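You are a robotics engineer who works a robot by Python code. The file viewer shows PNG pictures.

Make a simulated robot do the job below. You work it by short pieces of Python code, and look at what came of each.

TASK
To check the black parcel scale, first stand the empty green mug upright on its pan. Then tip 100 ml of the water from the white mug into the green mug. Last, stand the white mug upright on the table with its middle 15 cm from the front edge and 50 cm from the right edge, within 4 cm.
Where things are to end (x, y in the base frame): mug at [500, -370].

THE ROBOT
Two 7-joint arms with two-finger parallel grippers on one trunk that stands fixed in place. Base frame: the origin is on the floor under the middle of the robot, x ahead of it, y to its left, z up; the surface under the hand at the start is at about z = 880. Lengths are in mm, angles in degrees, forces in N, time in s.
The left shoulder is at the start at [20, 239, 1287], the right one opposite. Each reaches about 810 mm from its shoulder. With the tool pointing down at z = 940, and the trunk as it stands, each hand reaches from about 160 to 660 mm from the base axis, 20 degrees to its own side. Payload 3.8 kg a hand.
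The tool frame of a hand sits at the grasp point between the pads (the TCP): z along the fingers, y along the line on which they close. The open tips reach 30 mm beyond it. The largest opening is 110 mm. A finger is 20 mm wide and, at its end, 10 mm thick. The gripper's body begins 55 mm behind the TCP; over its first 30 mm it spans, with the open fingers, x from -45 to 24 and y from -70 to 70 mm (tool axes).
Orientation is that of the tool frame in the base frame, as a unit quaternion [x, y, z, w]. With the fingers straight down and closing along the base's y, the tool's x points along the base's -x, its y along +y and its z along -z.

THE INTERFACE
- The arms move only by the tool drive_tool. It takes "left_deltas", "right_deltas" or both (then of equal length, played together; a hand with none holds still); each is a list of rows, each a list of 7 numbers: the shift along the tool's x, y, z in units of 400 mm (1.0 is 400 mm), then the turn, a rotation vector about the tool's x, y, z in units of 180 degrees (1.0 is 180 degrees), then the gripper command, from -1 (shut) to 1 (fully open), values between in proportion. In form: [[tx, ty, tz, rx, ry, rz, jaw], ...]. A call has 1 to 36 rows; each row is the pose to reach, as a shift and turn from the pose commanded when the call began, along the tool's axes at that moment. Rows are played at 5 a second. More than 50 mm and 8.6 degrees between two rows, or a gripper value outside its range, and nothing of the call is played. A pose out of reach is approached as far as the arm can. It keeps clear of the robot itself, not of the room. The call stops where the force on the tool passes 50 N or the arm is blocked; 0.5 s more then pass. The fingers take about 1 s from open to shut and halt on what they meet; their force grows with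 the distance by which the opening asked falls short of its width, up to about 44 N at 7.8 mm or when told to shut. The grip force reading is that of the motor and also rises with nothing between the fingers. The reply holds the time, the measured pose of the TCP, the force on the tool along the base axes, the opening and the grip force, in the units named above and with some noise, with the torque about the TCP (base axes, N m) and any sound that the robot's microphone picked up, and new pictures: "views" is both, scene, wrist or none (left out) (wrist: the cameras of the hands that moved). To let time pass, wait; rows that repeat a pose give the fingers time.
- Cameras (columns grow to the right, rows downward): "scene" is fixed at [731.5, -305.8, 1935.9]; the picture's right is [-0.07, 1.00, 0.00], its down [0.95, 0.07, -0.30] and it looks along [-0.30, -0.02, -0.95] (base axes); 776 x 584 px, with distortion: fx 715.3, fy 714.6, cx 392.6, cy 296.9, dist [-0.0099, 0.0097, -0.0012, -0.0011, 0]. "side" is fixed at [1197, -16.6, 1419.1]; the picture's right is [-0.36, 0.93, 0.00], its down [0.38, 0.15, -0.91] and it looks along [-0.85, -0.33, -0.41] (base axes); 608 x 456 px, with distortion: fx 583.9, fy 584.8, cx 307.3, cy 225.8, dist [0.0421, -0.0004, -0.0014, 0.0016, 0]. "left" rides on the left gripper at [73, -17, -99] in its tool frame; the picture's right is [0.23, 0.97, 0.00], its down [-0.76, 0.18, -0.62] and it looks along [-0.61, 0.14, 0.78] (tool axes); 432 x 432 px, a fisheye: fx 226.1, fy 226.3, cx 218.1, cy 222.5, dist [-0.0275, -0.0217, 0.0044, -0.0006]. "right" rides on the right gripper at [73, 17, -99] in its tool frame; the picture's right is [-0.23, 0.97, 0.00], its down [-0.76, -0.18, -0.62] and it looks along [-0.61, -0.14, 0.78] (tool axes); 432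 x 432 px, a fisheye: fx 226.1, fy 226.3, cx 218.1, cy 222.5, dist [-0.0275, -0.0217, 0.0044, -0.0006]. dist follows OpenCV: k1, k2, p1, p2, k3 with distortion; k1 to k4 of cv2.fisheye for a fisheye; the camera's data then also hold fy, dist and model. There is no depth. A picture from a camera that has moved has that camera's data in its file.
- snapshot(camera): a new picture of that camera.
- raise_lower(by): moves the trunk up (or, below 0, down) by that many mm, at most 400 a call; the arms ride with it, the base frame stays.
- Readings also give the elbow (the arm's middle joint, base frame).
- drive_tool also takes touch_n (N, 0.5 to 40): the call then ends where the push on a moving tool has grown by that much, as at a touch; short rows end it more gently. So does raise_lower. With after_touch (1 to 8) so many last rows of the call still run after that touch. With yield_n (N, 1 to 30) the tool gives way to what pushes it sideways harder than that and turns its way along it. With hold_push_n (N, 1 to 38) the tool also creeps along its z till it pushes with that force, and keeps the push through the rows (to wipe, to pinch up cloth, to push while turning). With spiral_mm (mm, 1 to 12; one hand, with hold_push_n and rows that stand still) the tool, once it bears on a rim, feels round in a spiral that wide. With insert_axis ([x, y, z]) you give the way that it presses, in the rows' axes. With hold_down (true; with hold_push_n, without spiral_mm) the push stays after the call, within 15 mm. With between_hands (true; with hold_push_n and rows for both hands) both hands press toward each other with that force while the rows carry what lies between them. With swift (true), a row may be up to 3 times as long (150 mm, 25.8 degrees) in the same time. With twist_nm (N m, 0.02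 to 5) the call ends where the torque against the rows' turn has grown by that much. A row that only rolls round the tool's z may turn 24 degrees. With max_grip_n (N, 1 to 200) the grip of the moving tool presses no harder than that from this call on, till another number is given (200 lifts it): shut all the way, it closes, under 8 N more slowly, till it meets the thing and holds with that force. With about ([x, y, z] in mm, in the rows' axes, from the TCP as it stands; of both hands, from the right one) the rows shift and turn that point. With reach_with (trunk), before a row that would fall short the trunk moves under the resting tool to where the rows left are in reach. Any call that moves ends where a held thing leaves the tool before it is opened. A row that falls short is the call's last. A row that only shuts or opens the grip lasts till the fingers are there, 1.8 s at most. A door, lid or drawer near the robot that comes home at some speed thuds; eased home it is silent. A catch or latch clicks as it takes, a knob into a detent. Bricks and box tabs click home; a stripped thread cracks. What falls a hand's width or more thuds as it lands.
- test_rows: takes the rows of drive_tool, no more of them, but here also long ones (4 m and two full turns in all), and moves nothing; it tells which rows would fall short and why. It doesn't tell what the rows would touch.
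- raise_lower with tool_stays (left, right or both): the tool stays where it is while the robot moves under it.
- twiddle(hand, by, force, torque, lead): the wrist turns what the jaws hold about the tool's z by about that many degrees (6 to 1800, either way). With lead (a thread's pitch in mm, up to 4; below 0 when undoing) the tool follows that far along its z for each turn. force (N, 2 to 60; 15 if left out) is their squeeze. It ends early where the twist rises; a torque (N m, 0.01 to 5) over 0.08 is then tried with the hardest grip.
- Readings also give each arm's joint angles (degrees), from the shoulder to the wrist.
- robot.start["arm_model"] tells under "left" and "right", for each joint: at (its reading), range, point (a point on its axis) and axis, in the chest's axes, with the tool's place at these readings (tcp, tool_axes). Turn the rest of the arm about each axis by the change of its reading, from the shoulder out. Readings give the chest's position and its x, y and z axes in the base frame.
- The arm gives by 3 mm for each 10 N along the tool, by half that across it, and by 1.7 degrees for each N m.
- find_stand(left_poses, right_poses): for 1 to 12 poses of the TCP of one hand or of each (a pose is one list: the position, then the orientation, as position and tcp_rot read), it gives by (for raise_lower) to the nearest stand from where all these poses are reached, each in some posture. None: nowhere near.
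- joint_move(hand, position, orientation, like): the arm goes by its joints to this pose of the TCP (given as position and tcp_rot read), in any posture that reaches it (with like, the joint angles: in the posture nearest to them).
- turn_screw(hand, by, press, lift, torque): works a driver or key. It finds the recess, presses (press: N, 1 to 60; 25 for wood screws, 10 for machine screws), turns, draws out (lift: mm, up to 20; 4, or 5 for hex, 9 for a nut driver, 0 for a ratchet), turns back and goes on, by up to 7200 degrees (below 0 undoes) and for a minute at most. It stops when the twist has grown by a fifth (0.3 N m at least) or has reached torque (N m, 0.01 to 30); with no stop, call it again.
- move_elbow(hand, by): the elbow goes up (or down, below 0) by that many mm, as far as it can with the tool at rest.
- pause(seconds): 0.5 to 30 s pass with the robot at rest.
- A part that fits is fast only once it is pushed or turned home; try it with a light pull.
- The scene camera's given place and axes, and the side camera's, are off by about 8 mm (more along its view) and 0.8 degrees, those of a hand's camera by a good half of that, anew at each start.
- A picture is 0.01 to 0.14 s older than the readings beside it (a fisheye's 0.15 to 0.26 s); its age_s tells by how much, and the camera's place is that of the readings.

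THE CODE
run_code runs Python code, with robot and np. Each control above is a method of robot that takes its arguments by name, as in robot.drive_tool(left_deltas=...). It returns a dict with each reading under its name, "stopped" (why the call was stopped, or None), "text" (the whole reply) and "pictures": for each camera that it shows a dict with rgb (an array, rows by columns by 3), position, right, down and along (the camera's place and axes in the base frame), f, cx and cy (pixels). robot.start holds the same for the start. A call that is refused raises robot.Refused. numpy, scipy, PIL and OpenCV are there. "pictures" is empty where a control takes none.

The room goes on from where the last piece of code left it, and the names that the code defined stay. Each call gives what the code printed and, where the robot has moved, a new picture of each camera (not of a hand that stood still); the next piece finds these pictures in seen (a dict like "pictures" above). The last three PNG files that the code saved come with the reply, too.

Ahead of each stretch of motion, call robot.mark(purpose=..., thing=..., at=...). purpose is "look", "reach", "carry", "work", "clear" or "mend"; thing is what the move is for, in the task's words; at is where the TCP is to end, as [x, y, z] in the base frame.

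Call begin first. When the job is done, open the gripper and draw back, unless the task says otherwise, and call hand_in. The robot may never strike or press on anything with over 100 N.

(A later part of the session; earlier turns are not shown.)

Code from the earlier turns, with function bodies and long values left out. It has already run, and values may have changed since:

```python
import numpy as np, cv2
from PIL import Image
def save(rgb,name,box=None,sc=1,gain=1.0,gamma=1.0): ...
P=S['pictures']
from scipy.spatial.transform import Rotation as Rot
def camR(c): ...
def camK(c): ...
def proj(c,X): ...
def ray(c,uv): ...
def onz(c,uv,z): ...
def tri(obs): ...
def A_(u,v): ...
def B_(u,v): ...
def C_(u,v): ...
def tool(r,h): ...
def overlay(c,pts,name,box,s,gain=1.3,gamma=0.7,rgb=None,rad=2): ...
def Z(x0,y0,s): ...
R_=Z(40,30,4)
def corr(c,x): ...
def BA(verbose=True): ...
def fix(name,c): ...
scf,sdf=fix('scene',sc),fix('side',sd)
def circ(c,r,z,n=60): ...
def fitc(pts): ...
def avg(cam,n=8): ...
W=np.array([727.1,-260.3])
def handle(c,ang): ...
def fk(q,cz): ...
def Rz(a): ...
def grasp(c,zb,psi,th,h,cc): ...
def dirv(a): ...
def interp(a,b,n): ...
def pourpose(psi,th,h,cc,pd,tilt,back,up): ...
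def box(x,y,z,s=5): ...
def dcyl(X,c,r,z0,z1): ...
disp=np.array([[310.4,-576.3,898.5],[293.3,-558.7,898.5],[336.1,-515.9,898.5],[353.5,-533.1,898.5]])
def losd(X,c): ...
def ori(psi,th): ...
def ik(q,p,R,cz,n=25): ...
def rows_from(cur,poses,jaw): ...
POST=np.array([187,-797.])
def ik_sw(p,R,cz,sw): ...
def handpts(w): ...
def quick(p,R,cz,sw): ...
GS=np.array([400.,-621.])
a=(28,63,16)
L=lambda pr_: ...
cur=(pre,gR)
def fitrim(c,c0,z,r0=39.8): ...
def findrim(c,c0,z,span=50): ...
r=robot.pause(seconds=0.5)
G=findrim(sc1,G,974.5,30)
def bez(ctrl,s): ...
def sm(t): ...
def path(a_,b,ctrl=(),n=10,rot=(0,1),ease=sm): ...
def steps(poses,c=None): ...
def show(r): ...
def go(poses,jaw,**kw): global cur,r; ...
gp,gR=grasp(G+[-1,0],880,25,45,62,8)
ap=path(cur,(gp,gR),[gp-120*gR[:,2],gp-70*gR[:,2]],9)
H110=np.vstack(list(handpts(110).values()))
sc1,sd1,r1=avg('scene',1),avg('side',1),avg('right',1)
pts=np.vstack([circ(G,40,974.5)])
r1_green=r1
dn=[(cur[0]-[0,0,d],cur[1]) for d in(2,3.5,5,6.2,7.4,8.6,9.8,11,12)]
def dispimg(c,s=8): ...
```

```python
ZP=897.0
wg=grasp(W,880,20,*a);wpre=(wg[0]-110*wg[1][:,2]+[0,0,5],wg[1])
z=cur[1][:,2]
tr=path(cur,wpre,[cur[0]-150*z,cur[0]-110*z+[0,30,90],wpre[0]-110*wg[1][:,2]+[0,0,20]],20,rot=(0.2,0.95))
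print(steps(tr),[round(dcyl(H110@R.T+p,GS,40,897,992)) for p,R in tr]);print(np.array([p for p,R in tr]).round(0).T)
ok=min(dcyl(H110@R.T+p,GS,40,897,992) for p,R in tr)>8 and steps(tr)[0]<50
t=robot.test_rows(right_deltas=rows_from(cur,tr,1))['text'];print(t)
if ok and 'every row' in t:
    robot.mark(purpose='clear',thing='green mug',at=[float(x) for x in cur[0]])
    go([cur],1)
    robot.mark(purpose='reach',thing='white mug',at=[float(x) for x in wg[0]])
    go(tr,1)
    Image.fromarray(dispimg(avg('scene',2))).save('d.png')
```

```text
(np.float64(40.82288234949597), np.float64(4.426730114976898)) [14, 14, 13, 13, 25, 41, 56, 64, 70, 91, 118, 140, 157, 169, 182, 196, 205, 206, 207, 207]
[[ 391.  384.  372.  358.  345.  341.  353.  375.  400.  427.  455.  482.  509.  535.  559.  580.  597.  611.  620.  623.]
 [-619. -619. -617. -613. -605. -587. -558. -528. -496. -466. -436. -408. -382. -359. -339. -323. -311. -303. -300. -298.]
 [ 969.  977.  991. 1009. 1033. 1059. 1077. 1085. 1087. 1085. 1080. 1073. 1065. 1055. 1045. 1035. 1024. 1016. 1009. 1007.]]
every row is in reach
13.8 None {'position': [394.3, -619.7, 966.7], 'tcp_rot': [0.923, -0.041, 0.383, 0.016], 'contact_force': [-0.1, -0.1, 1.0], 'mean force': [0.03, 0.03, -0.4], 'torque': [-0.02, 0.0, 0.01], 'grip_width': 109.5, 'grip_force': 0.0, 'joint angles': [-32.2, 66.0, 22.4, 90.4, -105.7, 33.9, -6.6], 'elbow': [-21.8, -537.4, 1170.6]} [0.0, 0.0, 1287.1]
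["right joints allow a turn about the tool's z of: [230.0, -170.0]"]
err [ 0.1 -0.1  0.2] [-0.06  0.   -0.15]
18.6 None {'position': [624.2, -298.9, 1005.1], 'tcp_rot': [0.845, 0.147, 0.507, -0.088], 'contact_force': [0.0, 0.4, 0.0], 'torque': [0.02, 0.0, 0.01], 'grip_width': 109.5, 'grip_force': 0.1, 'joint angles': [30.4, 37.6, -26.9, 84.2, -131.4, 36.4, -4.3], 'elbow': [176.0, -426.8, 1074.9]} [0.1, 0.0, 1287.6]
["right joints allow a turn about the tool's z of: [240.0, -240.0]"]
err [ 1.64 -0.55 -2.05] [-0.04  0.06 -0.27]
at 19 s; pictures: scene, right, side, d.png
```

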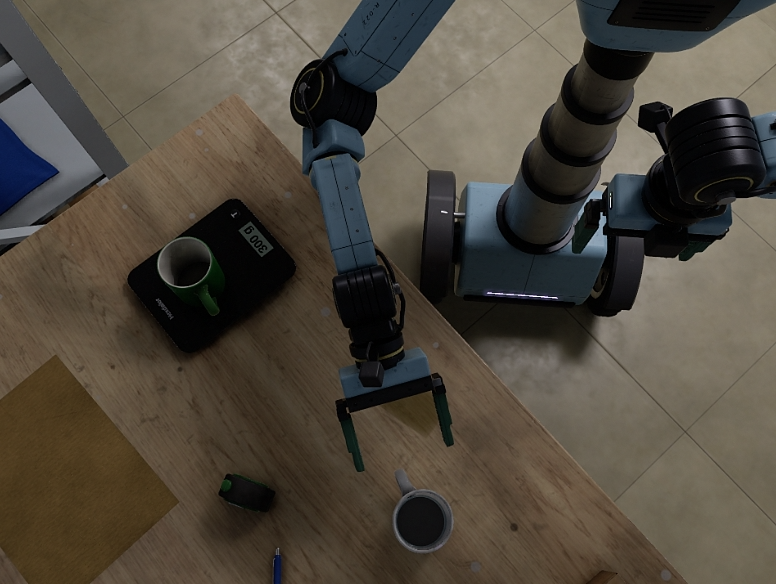

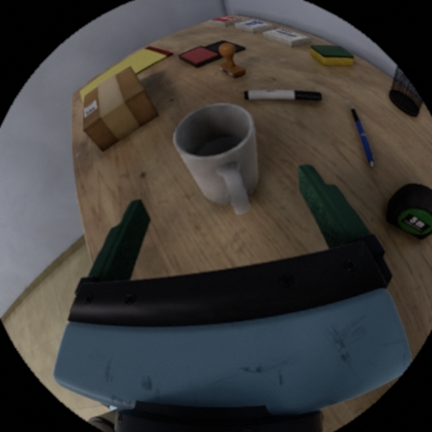

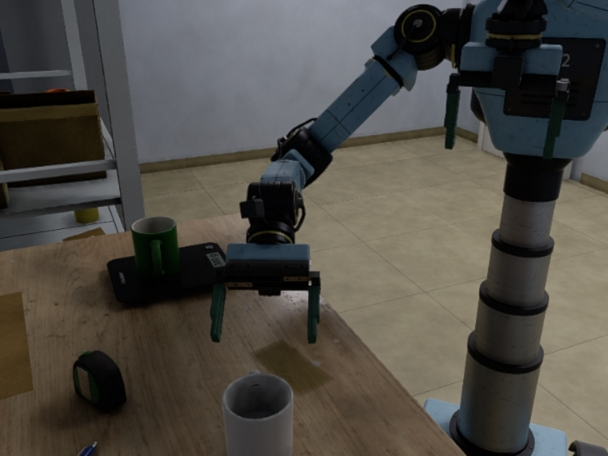

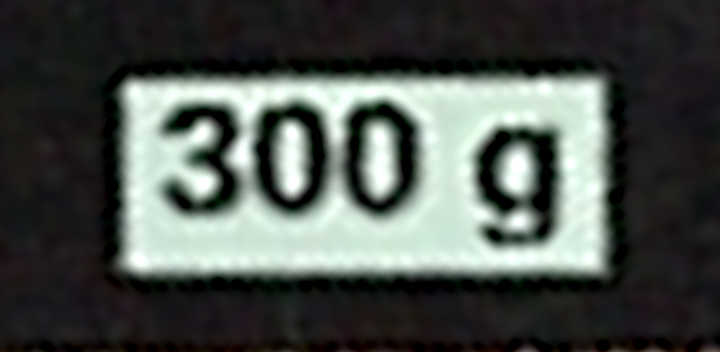

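```python
sc2,sd2,r2=avg('scene',3),avg('side',3),avg('right',4)
print(findrim(sc2,W,974.5,20),findrim(sd2,W,974.5,10),findrim(r2,W,974.5,10))
print(findrim(sc2,GS,991,10),findrim(sd2,GS,991,10))
pts=np.vstack([circ(W,40,974.5),handle(W,208),circ(W,36,921.5,30)])
overlay(r2,pts,'a.png',(160,90,280,225),8,1.8);overlay(r1_green,pts,'b.png',(40,35,170,170),8,1.8)
pts=np.vstack([circ(GS,39.5,991.5)])
Image.fromarray(np.hstack([overlay(sc2,pts,None,(145,225,235,325),6,1.8),overlay(sd2,pts,None,(110,200,200,300),6,1.8)])).save('c.png')
```

```text
[ 726.6 -259.8] [ 723.6 -262.3] [ 728.1 -258.8]
[ 402.5 -620.5] [ 400.  -622.5]
at 19 s; pictures: a.png, b.png, c.png
```

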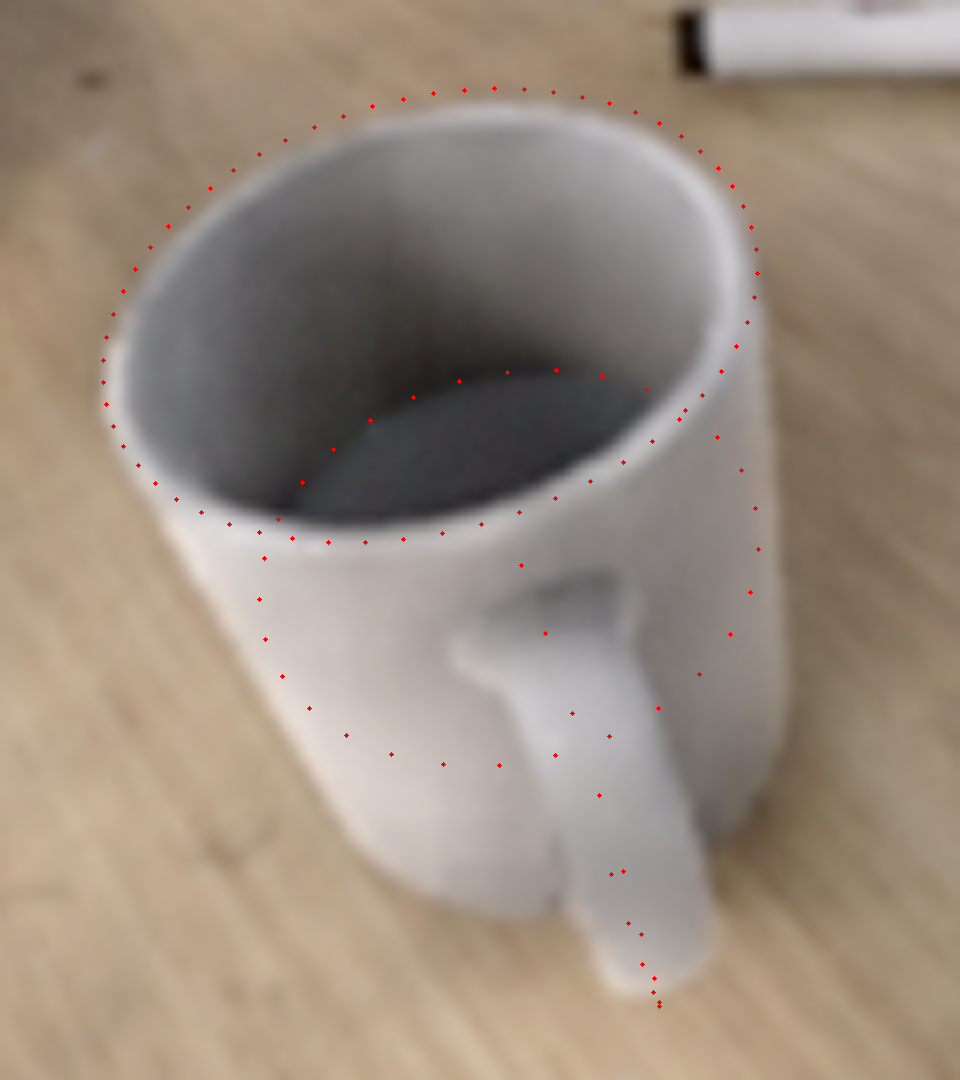

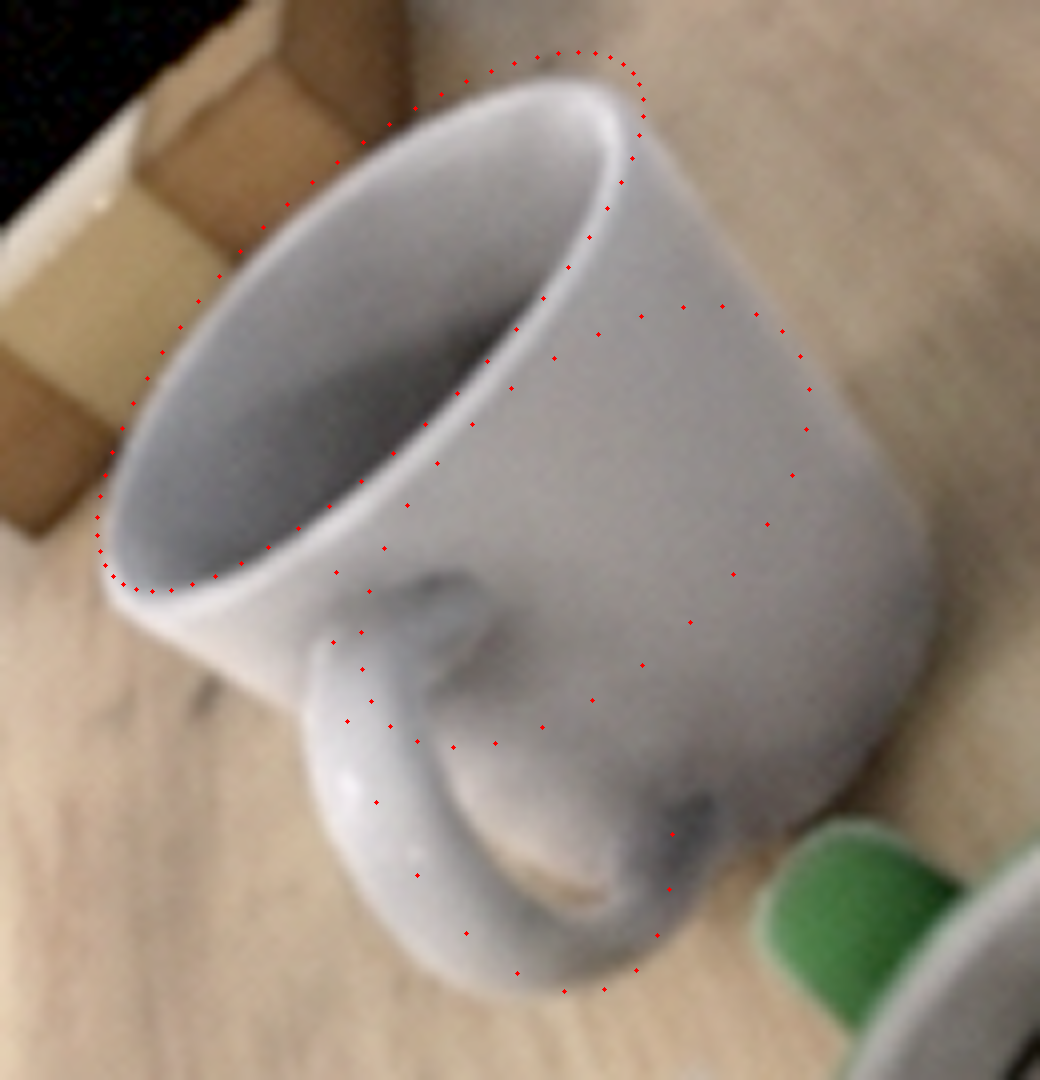

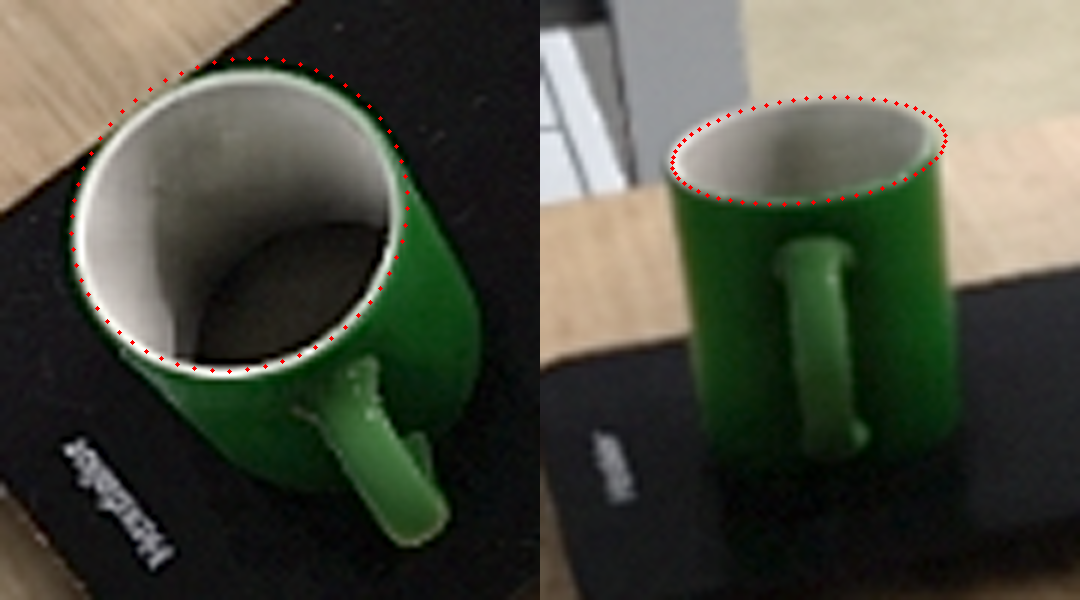

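```python
W=np.array([727.0,-260.0]);GS=np.array([401.3,-621.0])
wg=grasp(W,880,20,*a)
robot.mark(purpose='reach',thing='white mug',at=[float(x) for x in wg[0]])
go(path(cur,wg,[],8,ease=lambda t:sm(t**0.85)),1)
sc2,sd2,r2=avg('scene',2),avg('side',2),avg('right',4)
print(findrim(sc2,W,974.5,20),findrim(r2,W,974,10))
pts=np.vstack([circ(W,40,974),circ(W,36,921.5,30)])
overlay(r2,pts,'a.png',(100,80,340,300),4,1.8);overlay(sc2,pts[:60],'b.png',(340,434,490,584),5,1.5);
```

```text
20.5 None {'position': [713.1, -265.4, 949.4], 'tcp_rot': [0.845, 0.147, 0.507, -0.088], 'contact_force': [0.0, -0.6, -0.2], 'torque': [0.0, -0.02, 0.01], 'grip_width': 109.5, 'grip_force': 0.0, 'joint angles': [47.5, 20.8, -34.5, 44.3, -112.5, 24.6, -33.2], 'elbow': [264.2, -338.0, 1100.4]} [0.0, 0.1, 1287.6]
["right joints allow a turn about the tool's z of: [240.0, -150.0]"]
err [-0.62 -0.57 -1.11] [-0.04  0.06 -0.27]
[ 727. -260.] [ 723. -261.]
at 21 s; pictures: scene, right, side, a.png, b.png
```

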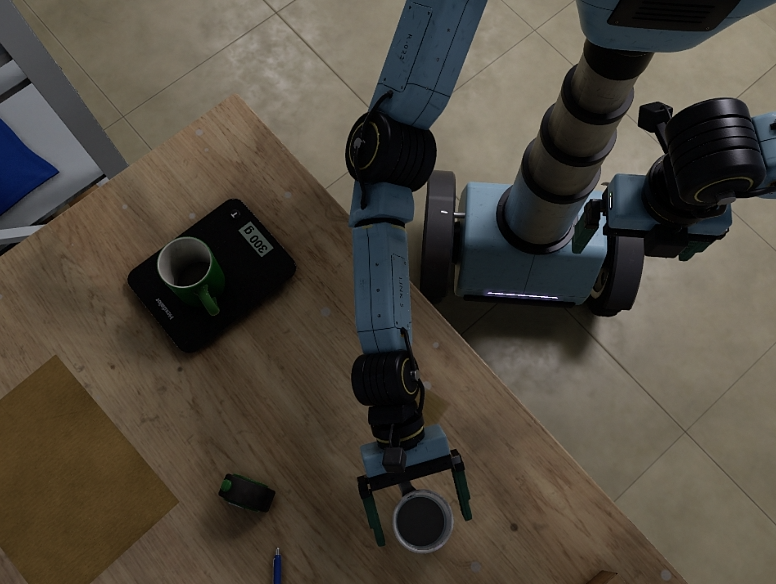

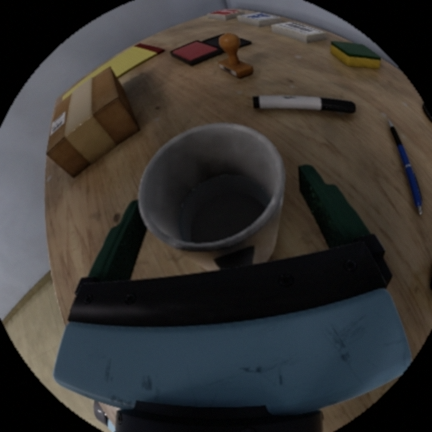

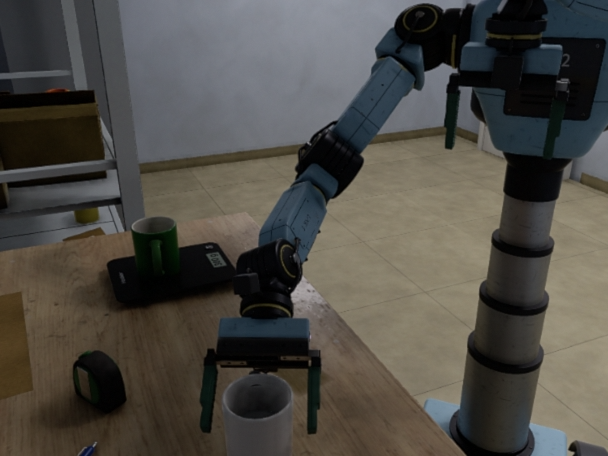

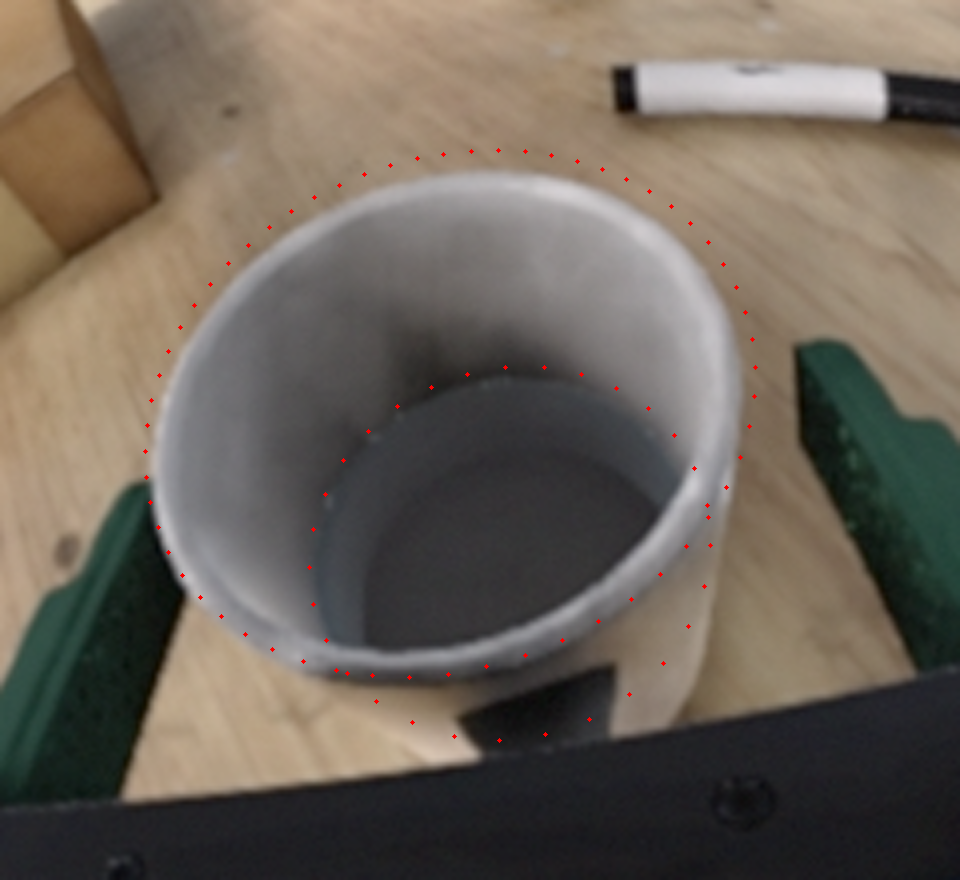

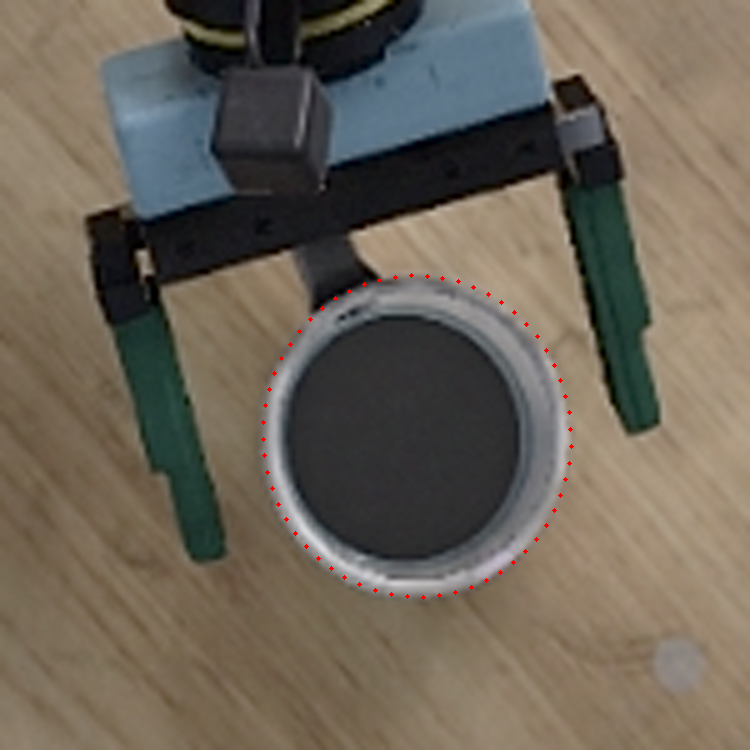

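```python
r2_open=r2;tool_wopen=tool(r,'right')
go([cur],-1,max_grip_n=200)
wt=tool(r,'right');r3=avg('right',4);sc3=avg('scene',2)
Wn=findrim(sc3,W,974.5,6);print(Wn)
# mug frame: origin at rim centre, x = hand heading, z up
M0=(np.r_[Wn,974.0],Rz(20));T_mt=(M0[1].T@(wt[0]-M0[0]),M0[1].T@wt[1]);print(T_mt[0])
def m2t(m): return m[0]+m[1]@T_mt[0],m[1]@T_mt[1]
def t2m(t): R=t[1]@T_mt[1].T;return t[0]-R@T_mt[0],R
ZR=ZP+94.5;PSI,PD=5,40
def pm(t,back=None,up=None):
    back=np.interp(t,[0,20,40,50,56,76,90],[75,58,35,22,17,15,14]) if back is None else back
    up=np.interp(t,[0,40,50,56,76,90],[40,31,28,26,20,18]) if up is None else up
    d=dirv(PD);lip=np.r_[GS,ZR+up]-back*d;T=Rot.from_rotvec(np.cross([0,0,1],d)*np.radians(t)).as_matrix()
    return lip-T@(38.5*d),T@Rz(PSI)
MP=np.vstack([circ([0,0],40,z,72) for z in np.linspace(-95,0,40)]);H80=np.vstack(list(handpts(80).values()))
def clr(m):
    p,R=m2t(m);X=MP@m[1].T+m[0];Y=H80@R.T+p
    return round(dcyl(X,GS,40,ZP,ZR)),round(dcyl(Y,GS,40,ZP,ZR)),round(min(X[:,2].min(),Y[:,2].min())-ZP),round(np.hypot(*(Y[:,:2]-POST).T).min()),round(losd(np.vstack([X,Y]),scf))
def vol(t,R=35.3,Lg=88):
    x=np.linspace(-R,R,801);h=np.clip(Lg-(R-x)*np.tan(np.radians(t)),0,None);return np.sum(2*np.sqrt(R*R-x*x)*h)*(x[1]-x[0])/1000
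for t in(0,20,40,50,54,58,62,66,70,72,74,76,78,80): print(t,round(vol(t)),clr(pm(t)))
```

```text
21.7 None {'position': [713.0, -266.6, 948.6], 'tcp_rot': [0.845, 0.147, 0.507, -0.09], 'contact_force': [0.1, -1.3, 0.4], 'mean force': [0.21, -0.13, 0.06], 'torque': [-0.01, -0.01, 0.01], 'grip_width': 78.1, 'grip_force': 43.8, 'joint angles': [47.6, 20.9, -34.4, 44.1, -112.2, 24.6, -33.6], 'elbow': [264.2, -338.0, 1100.4]} [0.0, -0.1, 1287.6]
["right joints allow a turn about the tool's z of: [240.0, -150.0]"]
err [-0.72 -1.77 -1.91] [ 0.15  0.1  -0.16]
[ 727. -260.]
[-15.41  -1.41 -25.4 ]
0 344 (34, 40, 40, 30, 85)
20 294 (28, 34, 40, 55, 87)
40 229 (15, 22, 52, 110, 77)
50 180 (8, 15, 60, 146, 67)
54 155 (8, 14, 64, 159, 63)
58 130 (8, 14, 68, 166, 57)
62 106 (9, 14, 73, 172, 49)
66 84 (10, 15, 77, 179, 39)
70 64 (11, 16, 82, 186, 31)
72 55 (11, 16, 85, 190, 28)
74 46 (11, 17, 87, 194, 26)
76 38 (12, 17, 90, 197, 25)
78 30 (13, 18, 93, 201, 23)
80 23 (13, 18, 96, 205, 22)
at 22 s; pictures: scene, right, side
```

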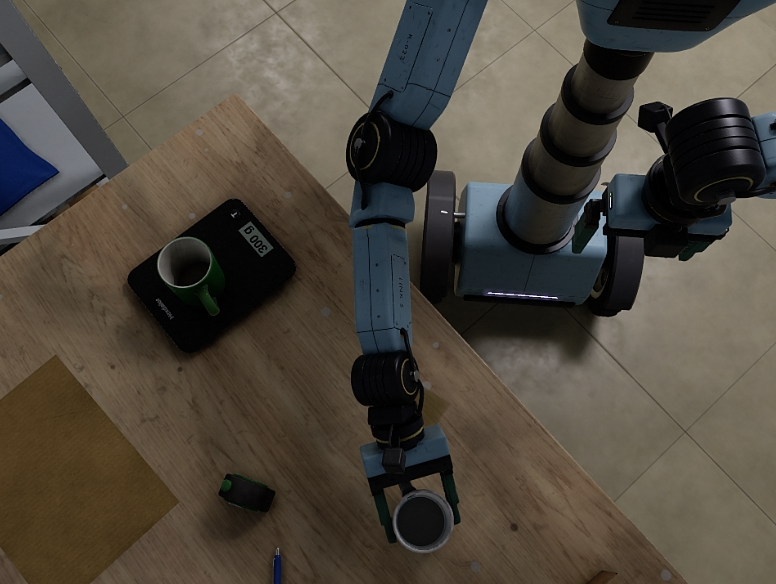

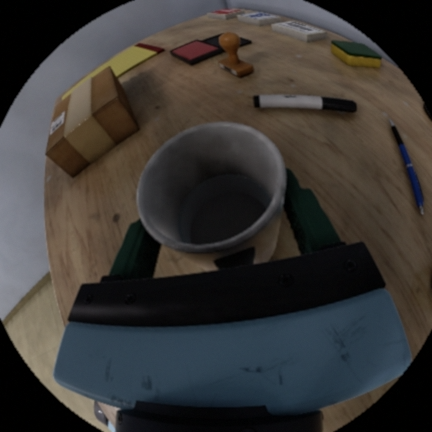

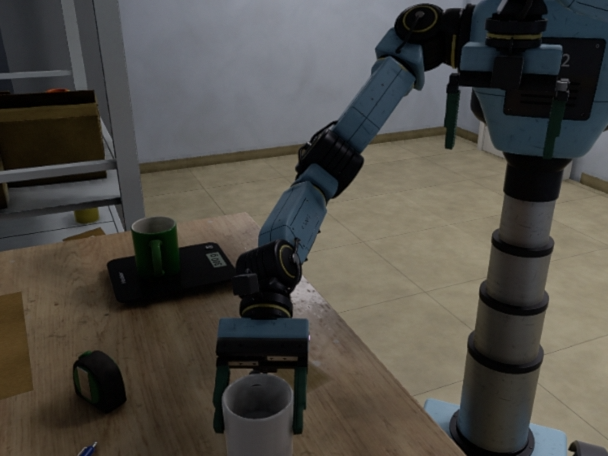

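```python
T_mt=(np.array([-15.4,0,-25.4]),T_mt[1])
def carry(m0,t1,ctrl,n,psi0,k0=0.55):
    m1=pm(t1);ps=path(m0,m1,ctrl,n);o=[];E=Rot.from_matrix(m0[1]@Rz(psi0).T).as_rotvec()
    for i,(p,_) in enumerate(ps):
        u=(i+1)/n;t=t1*sm((u-k0)/(1-k0));psi=psi0+(PSI-psi0)*sm((u-.1)/.5)
        o.append((p,Rot.from_rotvec(E*(1-u)).as_matrix()@Rot.from_rotvec(np.cross([0,0,1],dirv(PD))*np.radians(t)).as_matrix()@Rz(psi)))
    return o
m0=t2m(cur);m1=pm(38)
ms=carry(m0,38,[m0[0]+[0,0,130],[500,-420,1120],[270,-530,1130],m1[0]+[-55,-10,35]],30,20)
ca=[m2t(m) for m in ms]
for m in ms: print(m[0].round(0),round(np.degrees(np.arccos(m[1][2,2]))),clr(m))
print(steps(ca))
print(robot.test_rows(right_deltas=rows_from(cur,ca+[m2t(pm(t)) for t in(46,54,62,70,78,86)],-1))['text'])
```

```text
[ 728. -259.  978.] 0 (407, 242, -14, 541, 158)
[ 728. -260.  985.] 0 (407, 243, -8, 540, 155)
[ 726. -261.  995.] 0 (405, 244, 3, 538, 150)
[ 722. -264. 1008.] 0 (400, 245, 16, 534, 140)
[ 714. -269. 1022.] 0 (391, 244, 30, 525, 126)
[ 702. -277. 1036.] 0 (377, 241, 44, 513, 109)
[ 686. -288. 1049.] 0 (358, 237, 57, 497, 89)
[ 668. -301. 1061.] 0 (337, 232, 69, 479, 69)
[ 646. -315. 1071.] 0 (312, 228, 79, 458, 51)
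[ 623. -331. 1080.] 0 (285, 211, 88, 436, 44)
[ 598. -348. 1087.] 0 (257, 194, 95, 413, 38)
[ 572. -366. 1093.] 0 (228, 178, 101, 389, 31)
[ 546. -384. 1098.] 0 (198, 163, 106, 365, 10)
[ 519. -404. 1102.] 0 (167, 146, 110, 340, 1)
[ 492. -424. 1105.] 0 (138, 129, 113, 316, 1)
[ 465. -445. 1107.] 0 (109, 116, 115, 293, 0)
[ 440. -467. 1108.] 0 (81, 101, 116, 270, 0)
[ 415. -489. 1108.] 1 (56, 82, 115, 248, 0)
[ 392. -511. 1107.] 3 (35, 71, 113, 228, 1)
[ 371. -534. 1105.] 6 (22, 68, 109, 201, 3)
[ 353. -557. 1101.] 10 (14, 66, 104, 176, 1)
[ 338. -579. 1097.] 14 (9, 66, 98, 153, 12)
[ 327. -602. 1091.] 18 (17, 71, 91, 132, 38)
[ 321. -623. 1083.] 22 (27, 66, 83, 113, 56)
[ 321. -641. 1075.] 26 (33, 58, 75, 99, 67)
[ 326. -655. 1066.] 30 (33, 48, 67, 91, 75)
[ 334. -662. 1058.] 33 (28, 38, 59, 91, 78)
[ 342. -665. 1051.] 36 (22, 30, 54, 97, 79)
[ 348. -665. 1048.] 37 (17, 25, 51, 102, 78)
[ 349. -664. 1047.] 38 (16, 23, 50, 105, 77)
(np.float64(33.78151671333929), np.float64(4.208038178392319))
every row is in reach
at 22 s; pictures: scene, side
```

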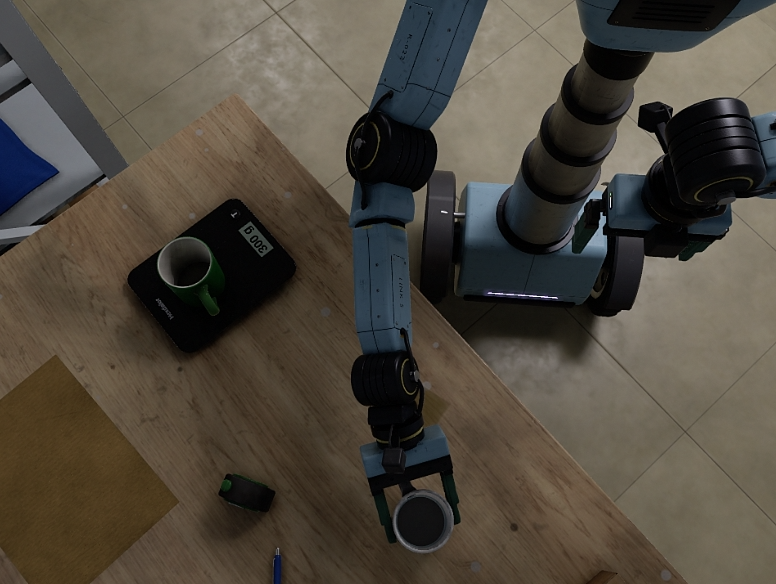

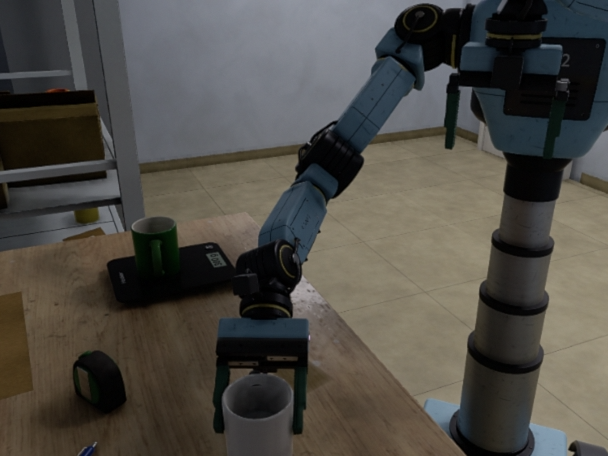

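```python
r0f=fix('right',P['right'])
for z in(800,850,880): print(z,onz(r0f,[R_(203,197),R_(186,247)],z)[:,:2].ravel(),onz(scf,[(128,165),(108,178)],z)[:,:2].ravel())
ms=carry(m0,38,[m0[0]+[0,0,130],[490,-405,1125],[250,-515,1155],m1[0]+[-55,-10,40]],30,20)
ca=[m2t(m) for m in ms];cl=np.array([clr(m) for m in ms]);print(cl[:,0],cl[:,3].min(),steps(ca))
t=robot.test_rows(right_deltas=rows_from(cur,ca+[m2t(pm(t)) for t in(46,54,62,70,78,86)],-1))['text'];print(t)
if 'every row' in t and cl[:,0].min()>=15:
    robot.mark(purpose='carry',thing='white mug',at=[float(x) for x in ca[-1][0]])
    go(ca,-1)
```

```text
800 [  83.52 -718.01  113.51 -744.63] [ 162.32 -813.51  190.5  -843.86]
850 [  93.27 -689.53  120.73 -713.9 ] [ 187.29 -791.38  214.25 -820.41]
880 [  99.11 -672.44  125.06 -695.47] [ 202.28 -778.11  228.49 -806.34]
[407 407 405 400 390 376 358 336 312 285 257 228 199 169 141 113  88  65  47  35  27  22  27  34  37  34  29  22  18  16] 91 (np.float64(34.65062222771744), np.float64(4.208038178392319))
every row is in reach
28.0 None {'position': [324.1, -675.6, 1034.8], 'tcp_rot': [0.943, 0.135, 0.264, 0.15], 'contact_force': [0.2, 0.0, -4.0], 'torque': [0.04, -0.02, 0.02], 'grip_width': 78.1, 'grip_force': 43.8, 'joint angles': [-45.1, 62.1, 49.9, 97.2, -114.1, 58.4, -29.2], 'elbow': [-59.4, -535.9, 1183.2]} [0.2, -0.4, 1287.4]
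["right joints allow a turn about the tool's z of: [240.0, -140.0]"]
err [-0.11 -1.45  0.4 ] [-0.15  0.1  -0.1 ]
at 28 s; pictures: scene, right, side
```

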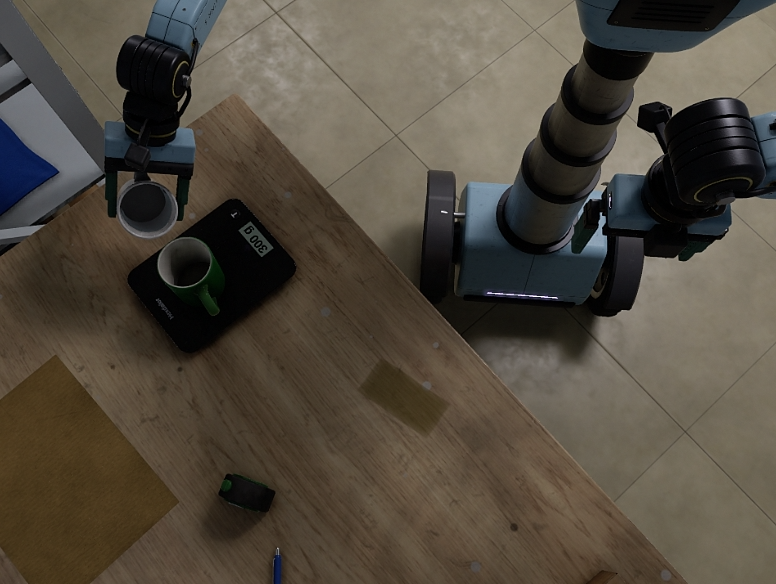

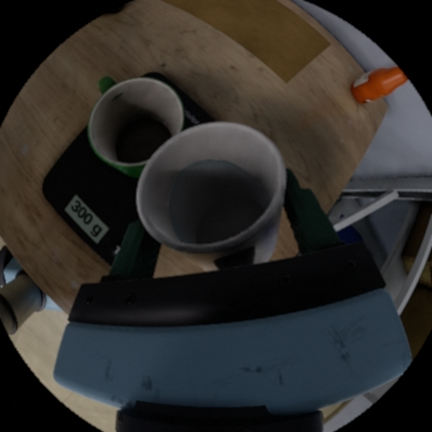

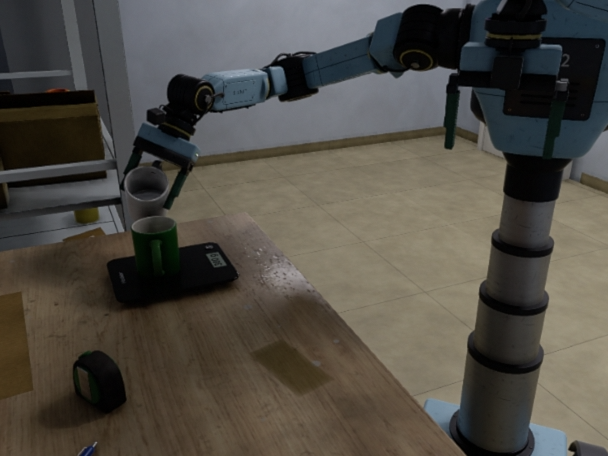

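```python
r=robot.pause(seconds=2);show(r);F0=r['right_mean force'] if 'right_mean force' in r else r['right_contact_force']
def look(n=2,ov=True):
    global scx,sdx,rx
    scx,sdx,rx=avg('scene',n),avg('side',n),avg('right',n)
    m=t2m(tool(r,'right'));pts=np.vstack([circ([0,0],39.5,0,40)@m[1].T+m[0],circ(GS,39.5,ZR,40)]) if ov else None
    print('tilt',np.degrees(np.arccos(m[1][2,2])))
    Image.fromarray(np.hstack([overlay(scx,pts,None,(100,160,230,320),5,1.8,rad=1),overlay(sdx,pts,None,(105,145,215,305),5,1.8,rad=1)])).save('a.png')
    overlay(rx,pts,'b.png',(30,50,310,290),4,2,rad=1);Image.fromarray(dispimg(scx,5)).save('d.png')
look(3);r38=rx;tool38=tool(r,'right')
```

```text
30.9 None {'position': [323.8, -675.6, 1034.7], 'tcp_rot': [0.943, 0.134, 0.264, 0.151], 'contact_force': [0.5, 0.7, -4.3], 'mean force': [0.05, 0.04, -4.17], 'torque': [0.1, -0.03, -0.04], 'grip_width': 78.1, 'grip_force': 43.9, 'joint angles': [-45.1, 62.1, 49.9, 97.2, -114.0, 58.4, -29.2], 'elbow': [-59.4, -535.9, 1183.2]} [0.2, -0.4, 1287.3]
[]
tilt 38.196560424405014
at 31 s; pictures: scene, side, a.png, b.png, d.png
```

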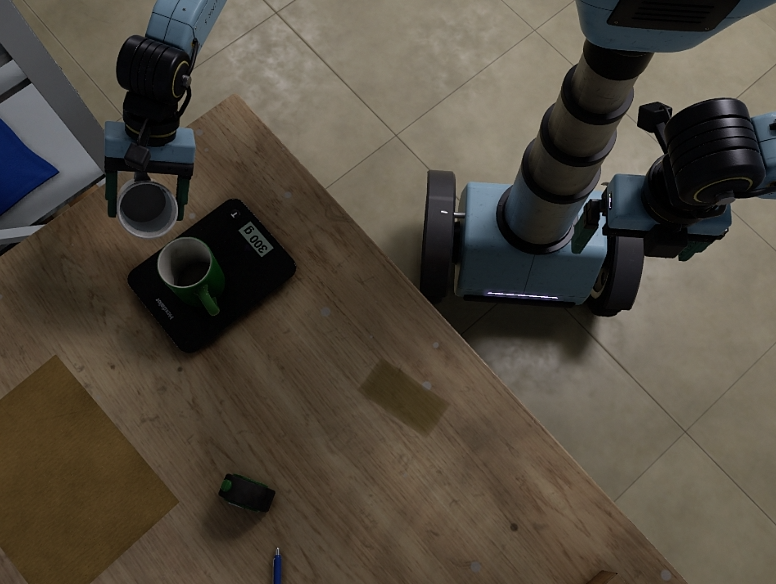

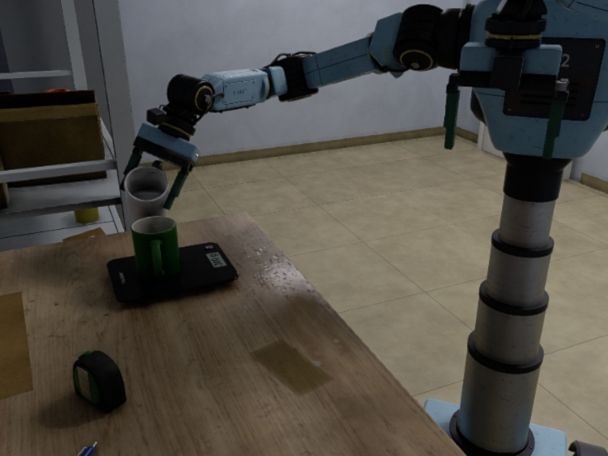

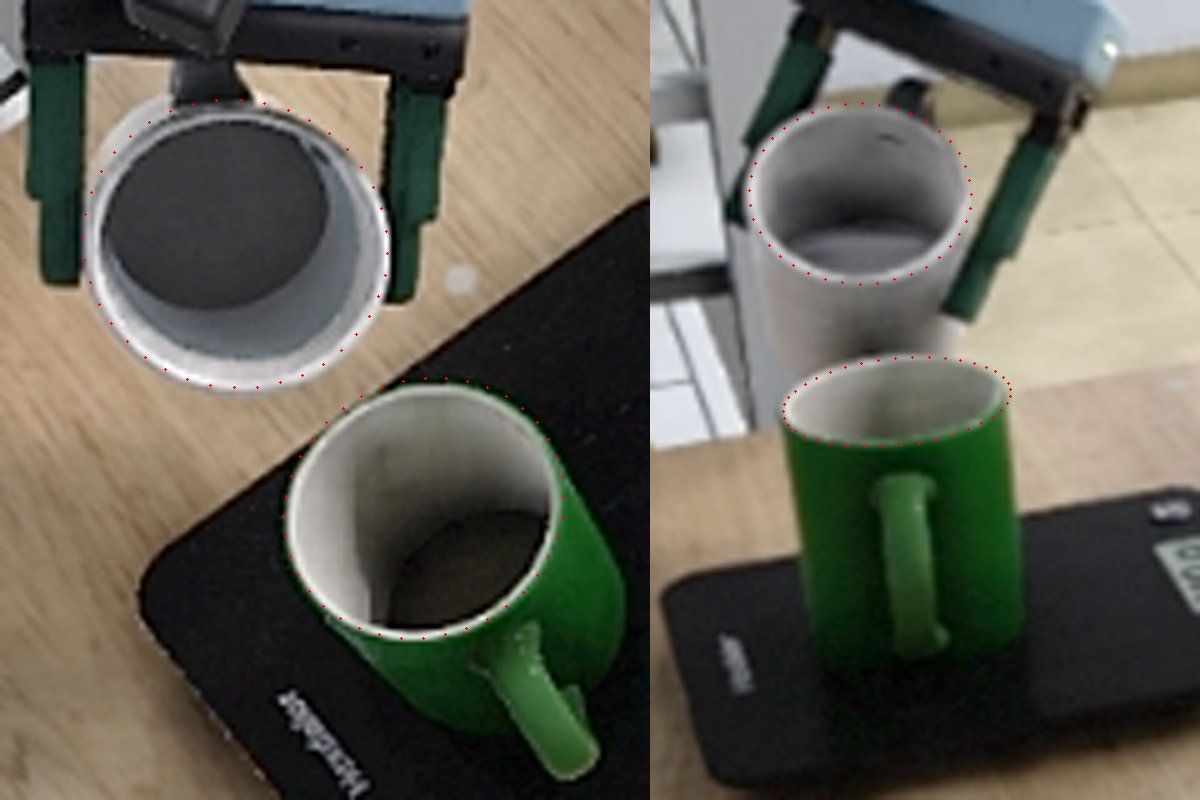

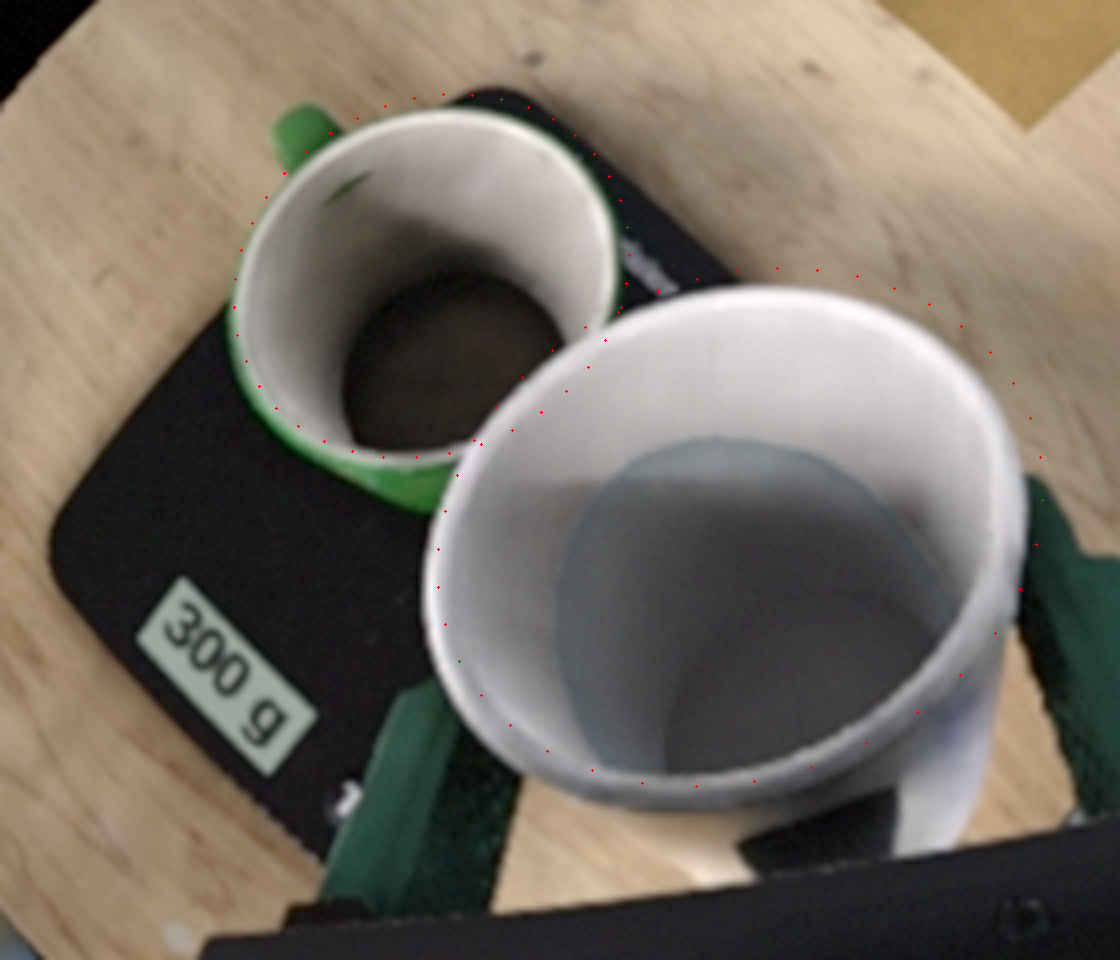

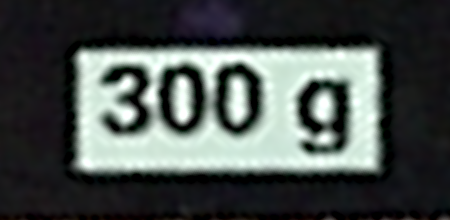

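```python
ts=[39.5,42.5,46,49.5,52.5,54.8,56.5,58,59.3,60.5,61.6,62.7,63.7,64.7,65.6,66.5,67.3,68]
pp=[m2t(pm(t)) for t in ts];print(steps(pp))
robot.mark(purpose='work',thing='pour 100 ml of water from the white mug into the green mug',at=[float(x) for x in m2t(pm(77))[0]])
go(pp,-1,views='scene');d0=dispimg(fix('scene',r['pictures']['scene']),5)
look(2,False)
Image.fromarray(np.vstack([d0,dispimg(scx,5)])).save('d.png')
```

```text
(np.float64(6.219004617400919), np.float64(3.500000000000015))
34.9 None {'position': [351.4, -652.9, 1051.9], 'tcp_rot': [0.939, 0.202, 0.043, 0.274], 'contact_force': [0.5, 0.5, -3.3], 'torque': [0.09, -0.08, 0.0], 'grip_width': 78.1, 'grip_force': 43.8, 'joint angles': [-45.2, 82.3, 37.2, 100.9, -128.9, 76.1, -12.2], 'elbow': [19.0, -559.6, 1251.9]} [0.2, -0.3, 1287.1]
["right joints allow a turn about the tool's z of: [220.0, -160.0]"]
err [ 0.59 -1.06  0.12] [-0.1   0.31 -0.37]
tilt 68.30346945214221
at 35 s; pictures: scene, right, side, a.png, b.png, d.png
```

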